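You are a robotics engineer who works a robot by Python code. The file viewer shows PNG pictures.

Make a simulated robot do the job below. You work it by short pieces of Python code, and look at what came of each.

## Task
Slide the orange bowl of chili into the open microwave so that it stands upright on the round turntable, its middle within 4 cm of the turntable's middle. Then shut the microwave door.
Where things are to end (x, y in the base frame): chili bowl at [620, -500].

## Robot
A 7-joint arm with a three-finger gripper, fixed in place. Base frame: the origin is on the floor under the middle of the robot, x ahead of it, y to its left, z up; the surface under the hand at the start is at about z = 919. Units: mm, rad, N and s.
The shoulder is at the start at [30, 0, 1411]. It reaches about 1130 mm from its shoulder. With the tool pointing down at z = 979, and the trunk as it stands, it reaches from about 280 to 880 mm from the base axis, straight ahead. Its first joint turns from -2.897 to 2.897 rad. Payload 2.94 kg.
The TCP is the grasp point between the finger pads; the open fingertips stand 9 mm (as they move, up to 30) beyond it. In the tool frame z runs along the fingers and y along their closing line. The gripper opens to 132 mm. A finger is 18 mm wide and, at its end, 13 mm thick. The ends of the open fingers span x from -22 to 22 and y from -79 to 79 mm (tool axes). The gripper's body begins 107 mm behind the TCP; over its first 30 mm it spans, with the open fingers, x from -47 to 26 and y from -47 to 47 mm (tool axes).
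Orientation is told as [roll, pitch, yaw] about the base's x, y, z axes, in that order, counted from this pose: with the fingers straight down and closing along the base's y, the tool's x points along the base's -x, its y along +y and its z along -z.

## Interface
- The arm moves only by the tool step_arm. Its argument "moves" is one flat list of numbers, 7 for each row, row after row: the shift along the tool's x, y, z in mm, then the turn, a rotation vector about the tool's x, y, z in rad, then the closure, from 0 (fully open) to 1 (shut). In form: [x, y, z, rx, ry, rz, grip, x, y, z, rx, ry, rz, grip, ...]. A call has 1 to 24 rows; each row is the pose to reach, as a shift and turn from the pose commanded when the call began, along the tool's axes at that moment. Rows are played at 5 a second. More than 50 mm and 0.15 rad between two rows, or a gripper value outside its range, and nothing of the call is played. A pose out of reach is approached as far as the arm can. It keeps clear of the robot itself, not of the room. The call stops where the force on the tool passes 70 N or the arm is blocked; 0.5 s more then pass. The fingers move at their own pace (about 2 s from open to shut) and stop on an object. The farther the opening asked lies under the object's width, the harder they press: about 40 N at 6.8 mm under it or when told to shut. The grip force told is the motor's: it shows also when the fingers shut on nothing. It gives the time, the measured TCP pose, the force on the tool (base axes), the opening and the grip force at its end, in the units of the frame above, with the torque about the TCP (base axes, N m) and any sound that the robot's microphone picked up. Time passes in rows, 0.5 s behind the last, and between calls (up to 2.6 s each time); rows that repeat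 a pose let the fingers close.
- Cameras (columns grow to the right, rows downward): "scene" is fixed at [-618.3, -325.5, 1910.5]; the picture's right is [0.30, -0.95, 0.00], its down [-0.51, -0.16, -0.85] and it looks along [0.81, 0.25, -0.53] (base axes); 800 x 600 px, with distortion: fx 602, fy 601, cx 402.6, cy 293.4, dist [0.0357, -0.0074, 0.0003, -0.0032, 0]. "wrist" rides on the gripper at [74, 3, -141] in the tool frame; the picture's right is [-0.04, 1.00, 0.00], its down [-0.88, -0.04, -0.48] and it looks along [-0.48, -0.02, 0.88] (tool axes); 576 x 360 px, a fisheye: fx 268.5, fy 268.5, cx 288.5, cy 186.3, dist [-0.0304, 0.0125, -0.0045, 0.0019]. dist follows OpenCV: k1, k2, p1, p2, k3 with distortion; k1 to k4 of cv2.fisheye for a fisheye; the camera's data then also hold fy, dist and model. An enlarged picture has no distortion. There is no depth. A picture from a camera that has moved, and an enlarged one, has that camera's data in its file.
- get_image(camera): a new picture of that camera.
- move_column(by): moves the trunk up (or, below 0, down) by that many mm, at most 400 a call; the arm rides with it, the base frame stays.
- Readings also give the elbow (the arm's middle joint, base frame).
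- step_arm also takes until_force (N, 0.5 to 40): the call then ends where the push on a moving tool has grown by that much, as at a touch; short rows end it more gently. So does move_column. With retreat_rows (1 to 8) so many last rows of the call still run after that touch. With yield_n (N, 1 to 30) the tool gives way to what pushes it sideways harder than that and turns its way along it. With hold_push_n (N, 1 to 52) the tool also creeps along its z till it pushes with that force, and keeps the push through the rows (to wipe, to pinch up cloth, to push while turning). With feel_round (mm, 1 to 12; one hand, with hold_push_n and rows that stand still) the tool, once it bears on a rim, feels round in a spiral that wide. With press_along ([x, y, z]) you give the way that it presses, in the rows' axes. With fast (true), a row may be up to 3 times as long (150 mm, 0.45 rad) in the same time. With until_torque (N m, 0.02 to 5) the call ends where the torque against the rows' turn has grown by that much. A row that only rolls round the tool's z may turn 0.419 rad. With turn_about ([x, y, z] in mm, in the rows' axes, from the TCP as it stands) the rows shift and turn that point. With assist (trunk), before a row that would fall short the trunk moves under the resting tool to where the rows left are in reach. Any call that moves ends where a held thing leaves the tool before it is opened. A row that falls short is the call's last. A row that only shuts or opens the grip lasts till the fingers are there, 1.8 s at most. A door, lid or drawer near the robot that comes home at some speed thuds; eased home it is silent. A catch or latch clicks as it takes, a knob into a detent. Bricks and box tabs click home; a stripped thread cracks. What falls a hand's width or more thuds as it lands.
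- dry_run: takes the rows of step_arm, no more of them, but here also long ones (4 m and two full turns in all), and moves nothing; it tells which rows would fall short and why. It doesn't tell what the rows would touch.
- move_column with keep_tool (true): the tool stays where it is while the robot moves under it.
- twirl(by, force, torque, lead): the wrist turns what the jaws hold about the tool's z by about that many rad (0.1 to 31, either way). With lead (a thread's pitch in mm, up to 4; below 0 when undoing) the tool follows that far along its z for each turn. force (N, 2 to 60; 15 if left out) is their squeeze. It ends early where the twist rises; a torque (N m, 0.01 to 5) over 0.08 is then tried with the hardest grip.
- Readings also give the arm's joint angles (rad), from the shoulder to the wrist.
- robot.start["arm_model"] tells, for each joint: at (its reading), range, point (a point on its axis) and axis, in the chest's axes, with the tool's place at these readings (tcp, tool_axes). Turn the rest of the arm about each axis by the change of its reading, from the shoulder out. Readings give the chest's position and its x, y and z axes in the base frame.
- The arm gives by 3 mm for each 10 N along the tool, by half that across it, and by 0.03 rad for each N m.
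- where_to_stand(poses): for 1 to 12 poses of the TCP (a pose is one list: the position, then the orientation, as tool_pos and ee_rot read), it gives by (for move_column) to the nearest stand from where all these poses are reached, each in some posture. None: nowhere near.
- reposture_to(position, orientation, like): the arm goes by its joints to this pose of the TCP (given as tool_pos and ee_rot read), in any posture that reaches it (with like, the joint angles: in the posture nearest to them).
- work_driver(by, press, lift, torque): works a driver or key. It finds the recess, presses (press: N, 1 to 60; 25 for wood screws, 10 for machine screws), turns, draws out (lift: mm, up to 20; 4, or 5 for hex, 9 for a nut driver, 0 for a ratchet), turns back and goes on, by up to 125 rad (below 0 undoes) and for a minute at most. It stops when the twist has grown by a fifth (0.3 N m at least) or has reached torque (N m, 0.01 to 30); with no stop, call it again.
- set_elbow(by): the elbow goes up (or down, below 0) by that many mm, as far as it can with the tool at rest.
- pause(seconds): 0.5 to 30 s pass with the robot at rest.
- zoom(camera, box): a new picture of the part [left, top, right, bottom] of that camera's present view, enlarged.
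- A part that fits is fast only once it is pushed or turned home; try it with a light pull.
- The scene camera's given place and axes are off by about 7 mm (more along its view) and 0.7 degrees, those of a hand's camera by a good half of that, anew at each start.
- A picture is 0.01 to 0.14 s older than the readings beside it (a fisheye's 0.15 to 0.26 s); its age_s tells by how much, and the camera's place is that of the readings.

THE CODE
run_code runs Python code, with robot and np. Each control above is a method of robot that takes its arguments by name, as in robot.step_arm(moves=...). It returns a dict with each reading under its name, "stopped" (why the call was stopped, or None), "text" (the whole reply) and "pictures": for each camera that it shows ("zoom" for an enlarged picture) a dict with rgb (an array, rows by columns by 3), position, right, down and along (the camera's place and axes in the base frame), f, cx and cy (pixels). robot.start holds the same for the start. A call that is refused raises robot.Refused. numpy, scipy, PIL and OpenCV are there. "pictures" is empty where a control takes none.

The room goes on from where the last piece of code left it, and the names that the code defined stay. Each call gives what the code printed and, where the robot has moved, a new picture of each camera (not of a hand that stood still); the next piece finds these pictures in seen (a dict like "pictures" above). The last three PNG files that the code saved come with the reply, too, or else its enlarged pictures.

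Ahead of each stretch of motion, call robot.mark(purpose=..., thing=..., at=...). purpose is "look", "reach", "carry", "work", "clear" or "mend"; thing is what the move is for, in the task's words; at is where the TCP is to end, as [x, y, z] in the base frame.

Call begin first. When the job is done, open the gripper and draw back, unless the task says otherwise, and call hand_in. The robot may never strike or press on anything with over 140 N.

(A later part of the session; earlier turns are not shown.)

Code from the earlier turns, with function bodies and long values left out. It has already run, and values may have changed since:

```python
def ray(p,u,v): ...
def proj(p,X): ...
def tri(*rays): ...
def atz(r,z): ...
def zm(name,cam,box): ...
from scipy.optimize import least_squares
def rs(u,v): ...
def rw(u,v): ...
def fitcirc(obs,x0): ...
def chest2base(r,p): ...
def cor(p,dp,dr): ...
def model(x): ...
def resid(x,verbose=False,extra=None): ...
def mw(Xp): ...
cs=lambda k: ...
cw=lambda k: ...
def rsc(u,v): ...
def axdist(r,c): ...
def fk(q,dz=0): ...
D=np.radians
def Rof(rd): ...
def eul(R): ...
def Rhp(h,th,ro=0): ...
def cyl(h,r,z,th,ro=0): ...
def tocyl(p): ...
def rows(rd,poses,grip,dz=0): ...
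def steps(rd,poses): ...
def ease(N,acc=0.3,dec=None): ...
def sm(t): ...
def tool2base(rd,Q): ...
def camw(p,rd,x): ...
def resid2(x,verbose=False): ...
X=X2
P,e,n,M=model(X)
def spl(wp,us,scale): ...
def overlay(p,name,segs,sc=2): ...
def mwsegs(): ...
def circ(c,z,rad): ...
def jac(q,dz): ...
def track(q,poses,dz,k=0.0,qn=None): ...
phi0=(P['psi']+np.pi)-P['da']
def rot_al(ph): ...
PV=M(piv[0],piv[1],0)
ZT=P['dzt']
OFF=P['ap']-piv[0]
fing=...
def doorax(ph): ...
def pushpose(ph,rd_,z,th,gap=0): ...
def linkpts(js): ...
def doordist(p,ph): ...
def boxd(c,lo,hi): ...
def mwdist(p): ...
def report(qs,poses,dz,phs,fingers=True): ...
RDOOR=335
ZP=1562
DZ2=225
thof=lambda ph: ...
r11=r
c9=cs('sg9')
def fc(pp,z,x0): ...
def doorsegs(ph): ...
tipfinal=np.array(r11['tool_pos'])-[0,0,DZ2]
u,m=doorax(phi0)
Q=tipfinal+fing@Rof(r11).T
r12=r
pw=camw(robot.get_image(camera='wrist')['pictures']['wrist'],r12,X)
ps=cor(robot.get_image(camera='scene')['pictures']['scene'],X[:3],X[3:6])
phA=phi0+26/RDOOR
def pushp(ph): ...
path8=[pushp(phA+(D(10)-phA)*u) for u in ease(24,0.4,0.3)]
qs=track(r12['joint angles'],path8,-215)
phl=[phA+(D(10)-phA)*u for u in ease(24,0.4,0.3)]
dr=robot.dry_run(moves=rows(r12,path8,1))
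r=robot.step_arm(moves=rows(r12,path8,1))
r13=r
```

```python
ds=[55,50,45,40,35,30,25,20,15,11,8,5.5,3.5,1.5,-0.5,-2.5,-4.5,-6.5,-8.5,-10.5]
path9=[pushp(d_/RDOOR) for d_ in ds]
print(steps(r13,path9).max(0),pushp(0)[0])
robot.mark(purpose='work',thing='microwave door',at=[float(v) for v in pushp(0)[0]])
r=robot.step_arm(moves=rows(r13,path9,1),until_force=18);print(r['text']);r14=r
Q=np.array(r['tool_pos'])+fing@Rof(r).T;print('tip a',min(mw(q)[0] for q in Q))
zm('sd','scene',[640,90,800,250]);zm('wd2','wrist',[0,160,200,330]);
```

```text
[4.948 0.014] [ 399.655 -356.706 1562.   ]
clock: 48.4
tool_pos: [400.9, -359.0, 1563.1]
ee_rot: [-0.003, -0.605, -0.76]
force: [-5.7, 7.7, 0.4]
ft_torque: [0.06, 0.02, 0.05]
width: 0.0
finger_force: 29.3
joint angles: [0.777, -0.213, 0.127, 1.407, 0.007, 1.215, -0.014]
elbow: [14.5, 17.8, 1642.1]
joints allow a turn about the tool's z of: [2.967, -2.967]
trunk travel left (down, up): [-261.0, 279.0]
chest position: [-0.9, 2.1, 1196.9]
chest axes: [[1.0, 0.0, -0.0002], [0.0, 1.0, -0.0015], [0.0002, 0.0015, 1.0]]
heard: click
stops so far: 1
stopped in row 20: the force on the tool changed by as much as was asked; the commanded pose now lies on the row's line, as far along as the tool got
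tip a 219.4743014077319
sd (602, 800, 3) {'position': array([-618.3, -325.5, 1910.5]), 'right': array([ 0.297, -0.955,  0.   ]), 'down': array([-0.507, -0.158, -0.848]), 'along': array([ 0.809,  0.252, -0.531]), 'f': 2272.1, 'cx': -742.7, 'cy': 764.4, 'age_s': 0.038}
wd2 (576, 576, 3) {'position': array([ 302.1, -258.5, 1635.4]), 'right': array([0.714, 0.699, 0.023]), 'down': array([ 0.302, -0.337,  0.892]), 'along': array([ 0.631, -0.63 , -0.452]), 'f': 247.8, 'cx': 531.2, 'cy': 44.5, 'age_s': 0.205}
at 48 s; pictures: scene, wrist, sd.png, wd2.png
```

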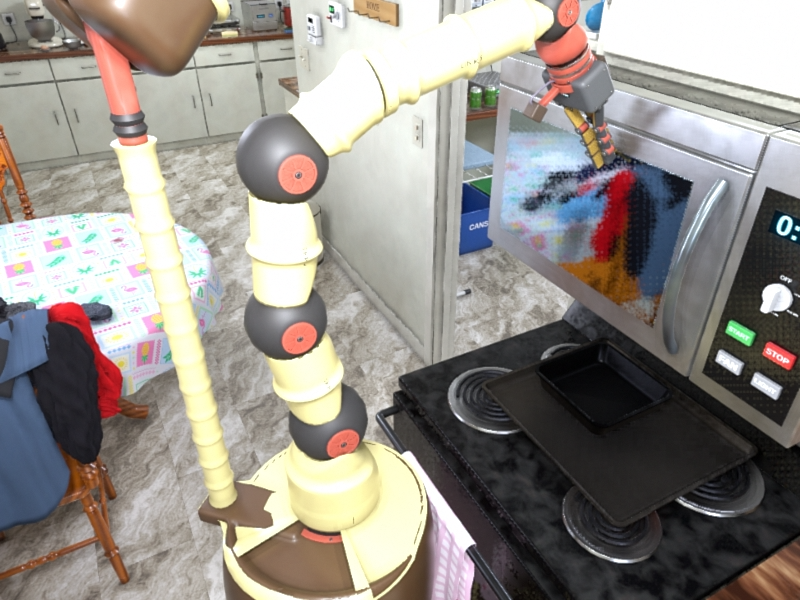

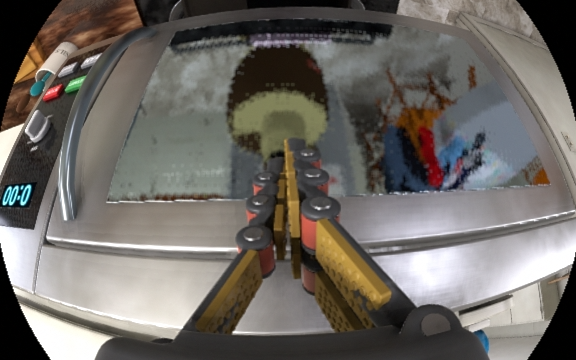

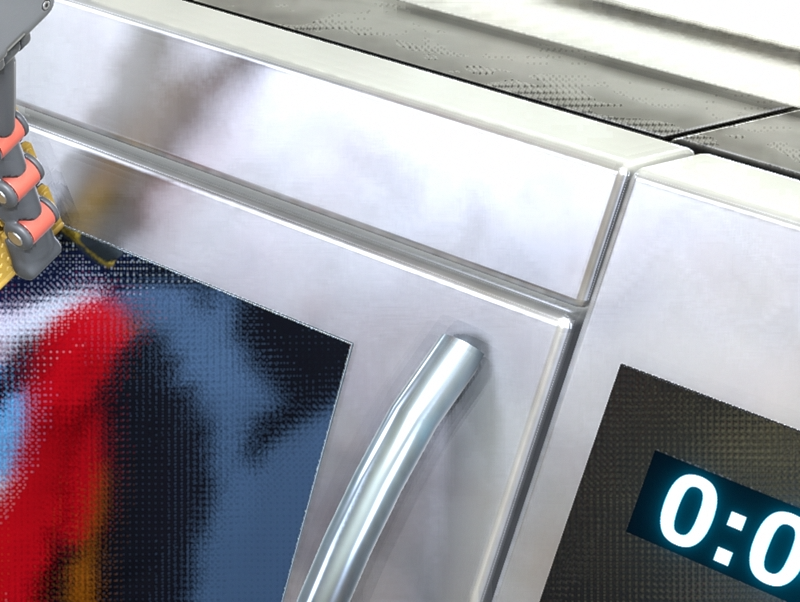

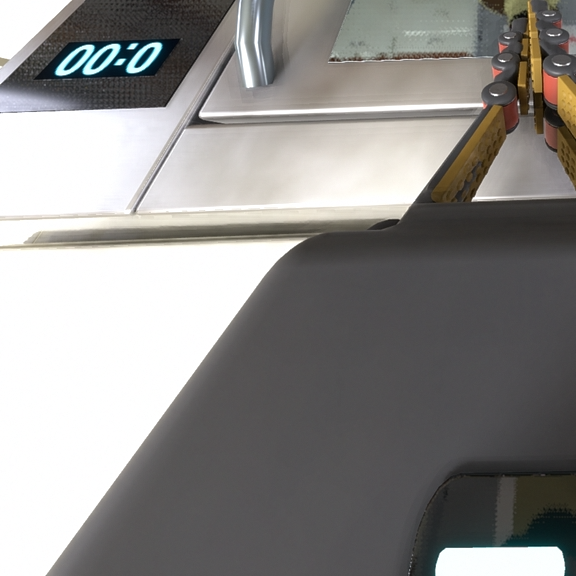

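```python
ha,ra,za=tocyl(r14['tool_pos'])
path10=[cyl(ha+(D(-30)-ha)*u*u,ra+(430-ra)*(1-(1-u)**1.3),za+(1585-za)*u,D(55)+D(17)*u) for u in ease(12,0.4,0.4)]
g10=np.clip(1-(np.arange(12)-1)/8,0,1)
qs=track(r14['joint angles'],path10,-213);report(qs[1::2],path10[1::2],-213,0,False);print(mw(path10[-1][0]),steps(r14,path10).max(0))
dr=robot.dry_run(moves=rows(r14,path10,g10));print(dr['text']);assert 'every row is in reach' in dr['text']
robot.mark(purpose='clear',thing='microwave door',at=[float(v) for v in path10[-1][0]])
r=robot.step_arm(moves=rows(r14,path10,g10));print(r['text']);r15=r
zm('sd3','scene',[640,90,800,250]);zm('se','scene',[440,280,800,590]);
```

```text
ph   0 [ 395. -353. 1565.] [ 0.77 -0.22  0.12  1.41  1.24] mast 144 door 107 mw 58
ph   0 [ 386. -333. 1569.] [ 0.75 -0.22  0.11  1.4   1.33] mast 145 door 117 mw 69
ph   0 [ 383. -302. 1574.] [ 0.71 -0.21  0.09  1.37  1.43] mast 148 door 127 mw 82
ph   0 [ 388. -265. 1579.] [ 0.64 -0.19  0.07  1.34  1.53] mast 152 door 137 mw 94
ph   0 [ 397. -230. 1583.] [ 0.56 -0.17  0.06  1.31  1.61] mast 158 door 145 mw 104
ph   0 [ 402. -215. 1585.] [ 0.52 -0.16  0.05  1.29  1.64] mast 161 door 147 mw 108
[ 355.191   47.401 1585.   ] [19.849  0.052]
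every row is in reach
clock: 51.1
tool_pos: [405.4, -217.5, 1584.5]
ee_rot: [-0.001, -0.322, -0.534]
force: [0.4, 0.0, -0.4]
ft_torque: [0.0, -0.01, -0.02]
width: 131.6
finger_force: 0.0
joint angles: [0.527, -0.162, 0.051, 1.29, -0.002, 1.639, 0.007]
elbow: [12.2, 13.2, 1643.8]
joints allow a turn about the tool's z of: [2.967, -2.967]
trunk travel left (down, up): [-261.0, 279.0]
chest position: [3.0, 0.3, 1196.3]
chest axes: [[1.0, 0.0, -0.0023], [0.0, 1.0, 0.0], [0.0023, 0.0, 1.0]]
stops so far: 1
sd3 (602, 800, 3) {'position': array([-618.3, -325.5, 1910.5]), 'right': array([ 0.297, -0.955,  0.   ]), 'down': array([-0.507, -0.158, -0.848]), 'along': array([ 0.809,  0.252, -0.531]), 'f': 2272.1, 'cx': -742.7, 'cy': 764.4, 'age_s': 0.028}
se (602, 800, 3) {'position': array([-618.3, -325.5, 1910.5]), 'right': array([ 0.297, -0.955,  0.   ]), 'down': array([-0.507, -0.158, -0.848]), 'along': array([ 0.809,  0.252, -0.531]), 'f': 1175.5, 'cx': 1.8, 'cy': 26.1, 'age_s': 0.028}
at 51 s; pictures: scene, wrist, sd3.png, se.png
```

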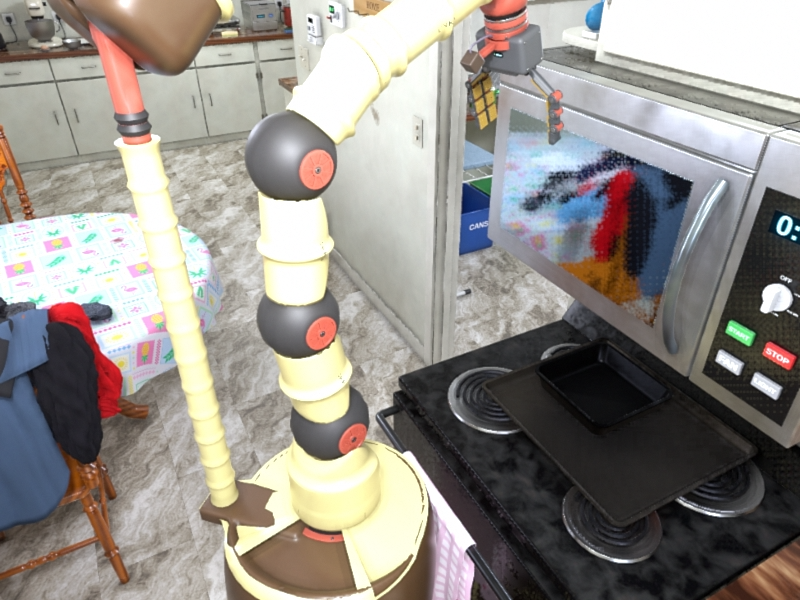

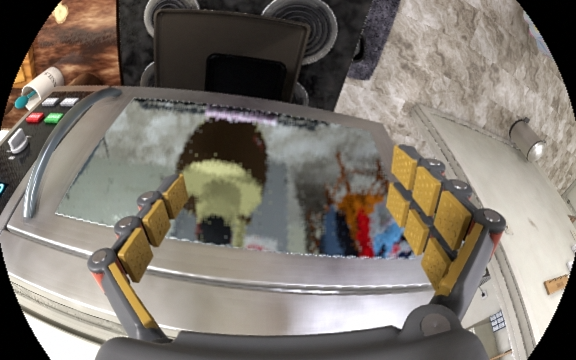

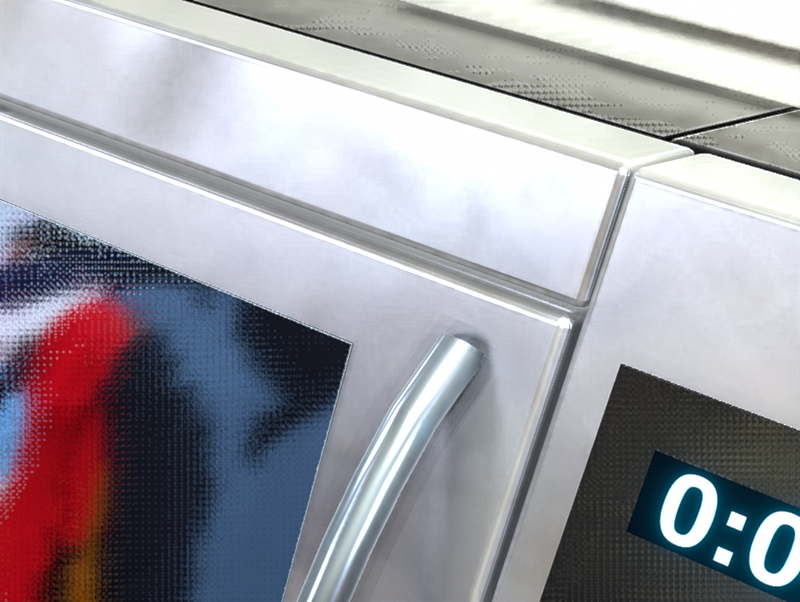

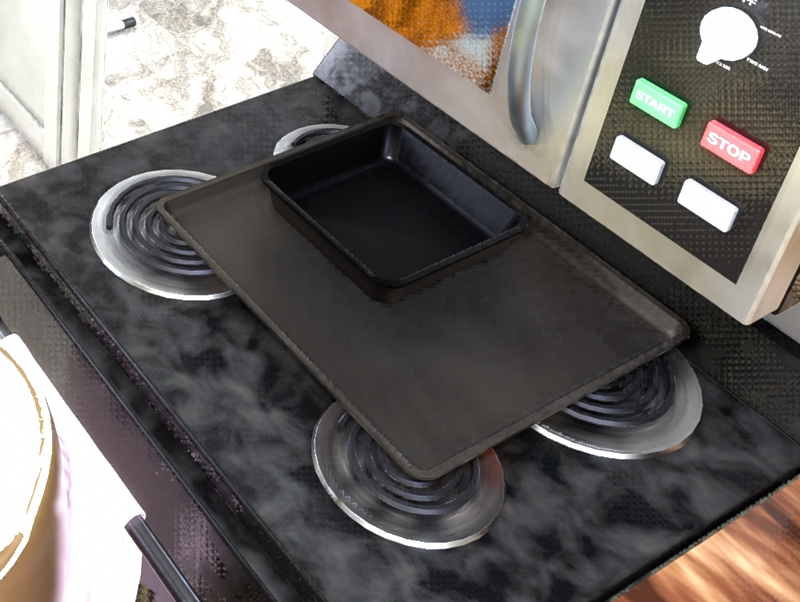

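Request:
hand_in()

```text
Handed in.
```

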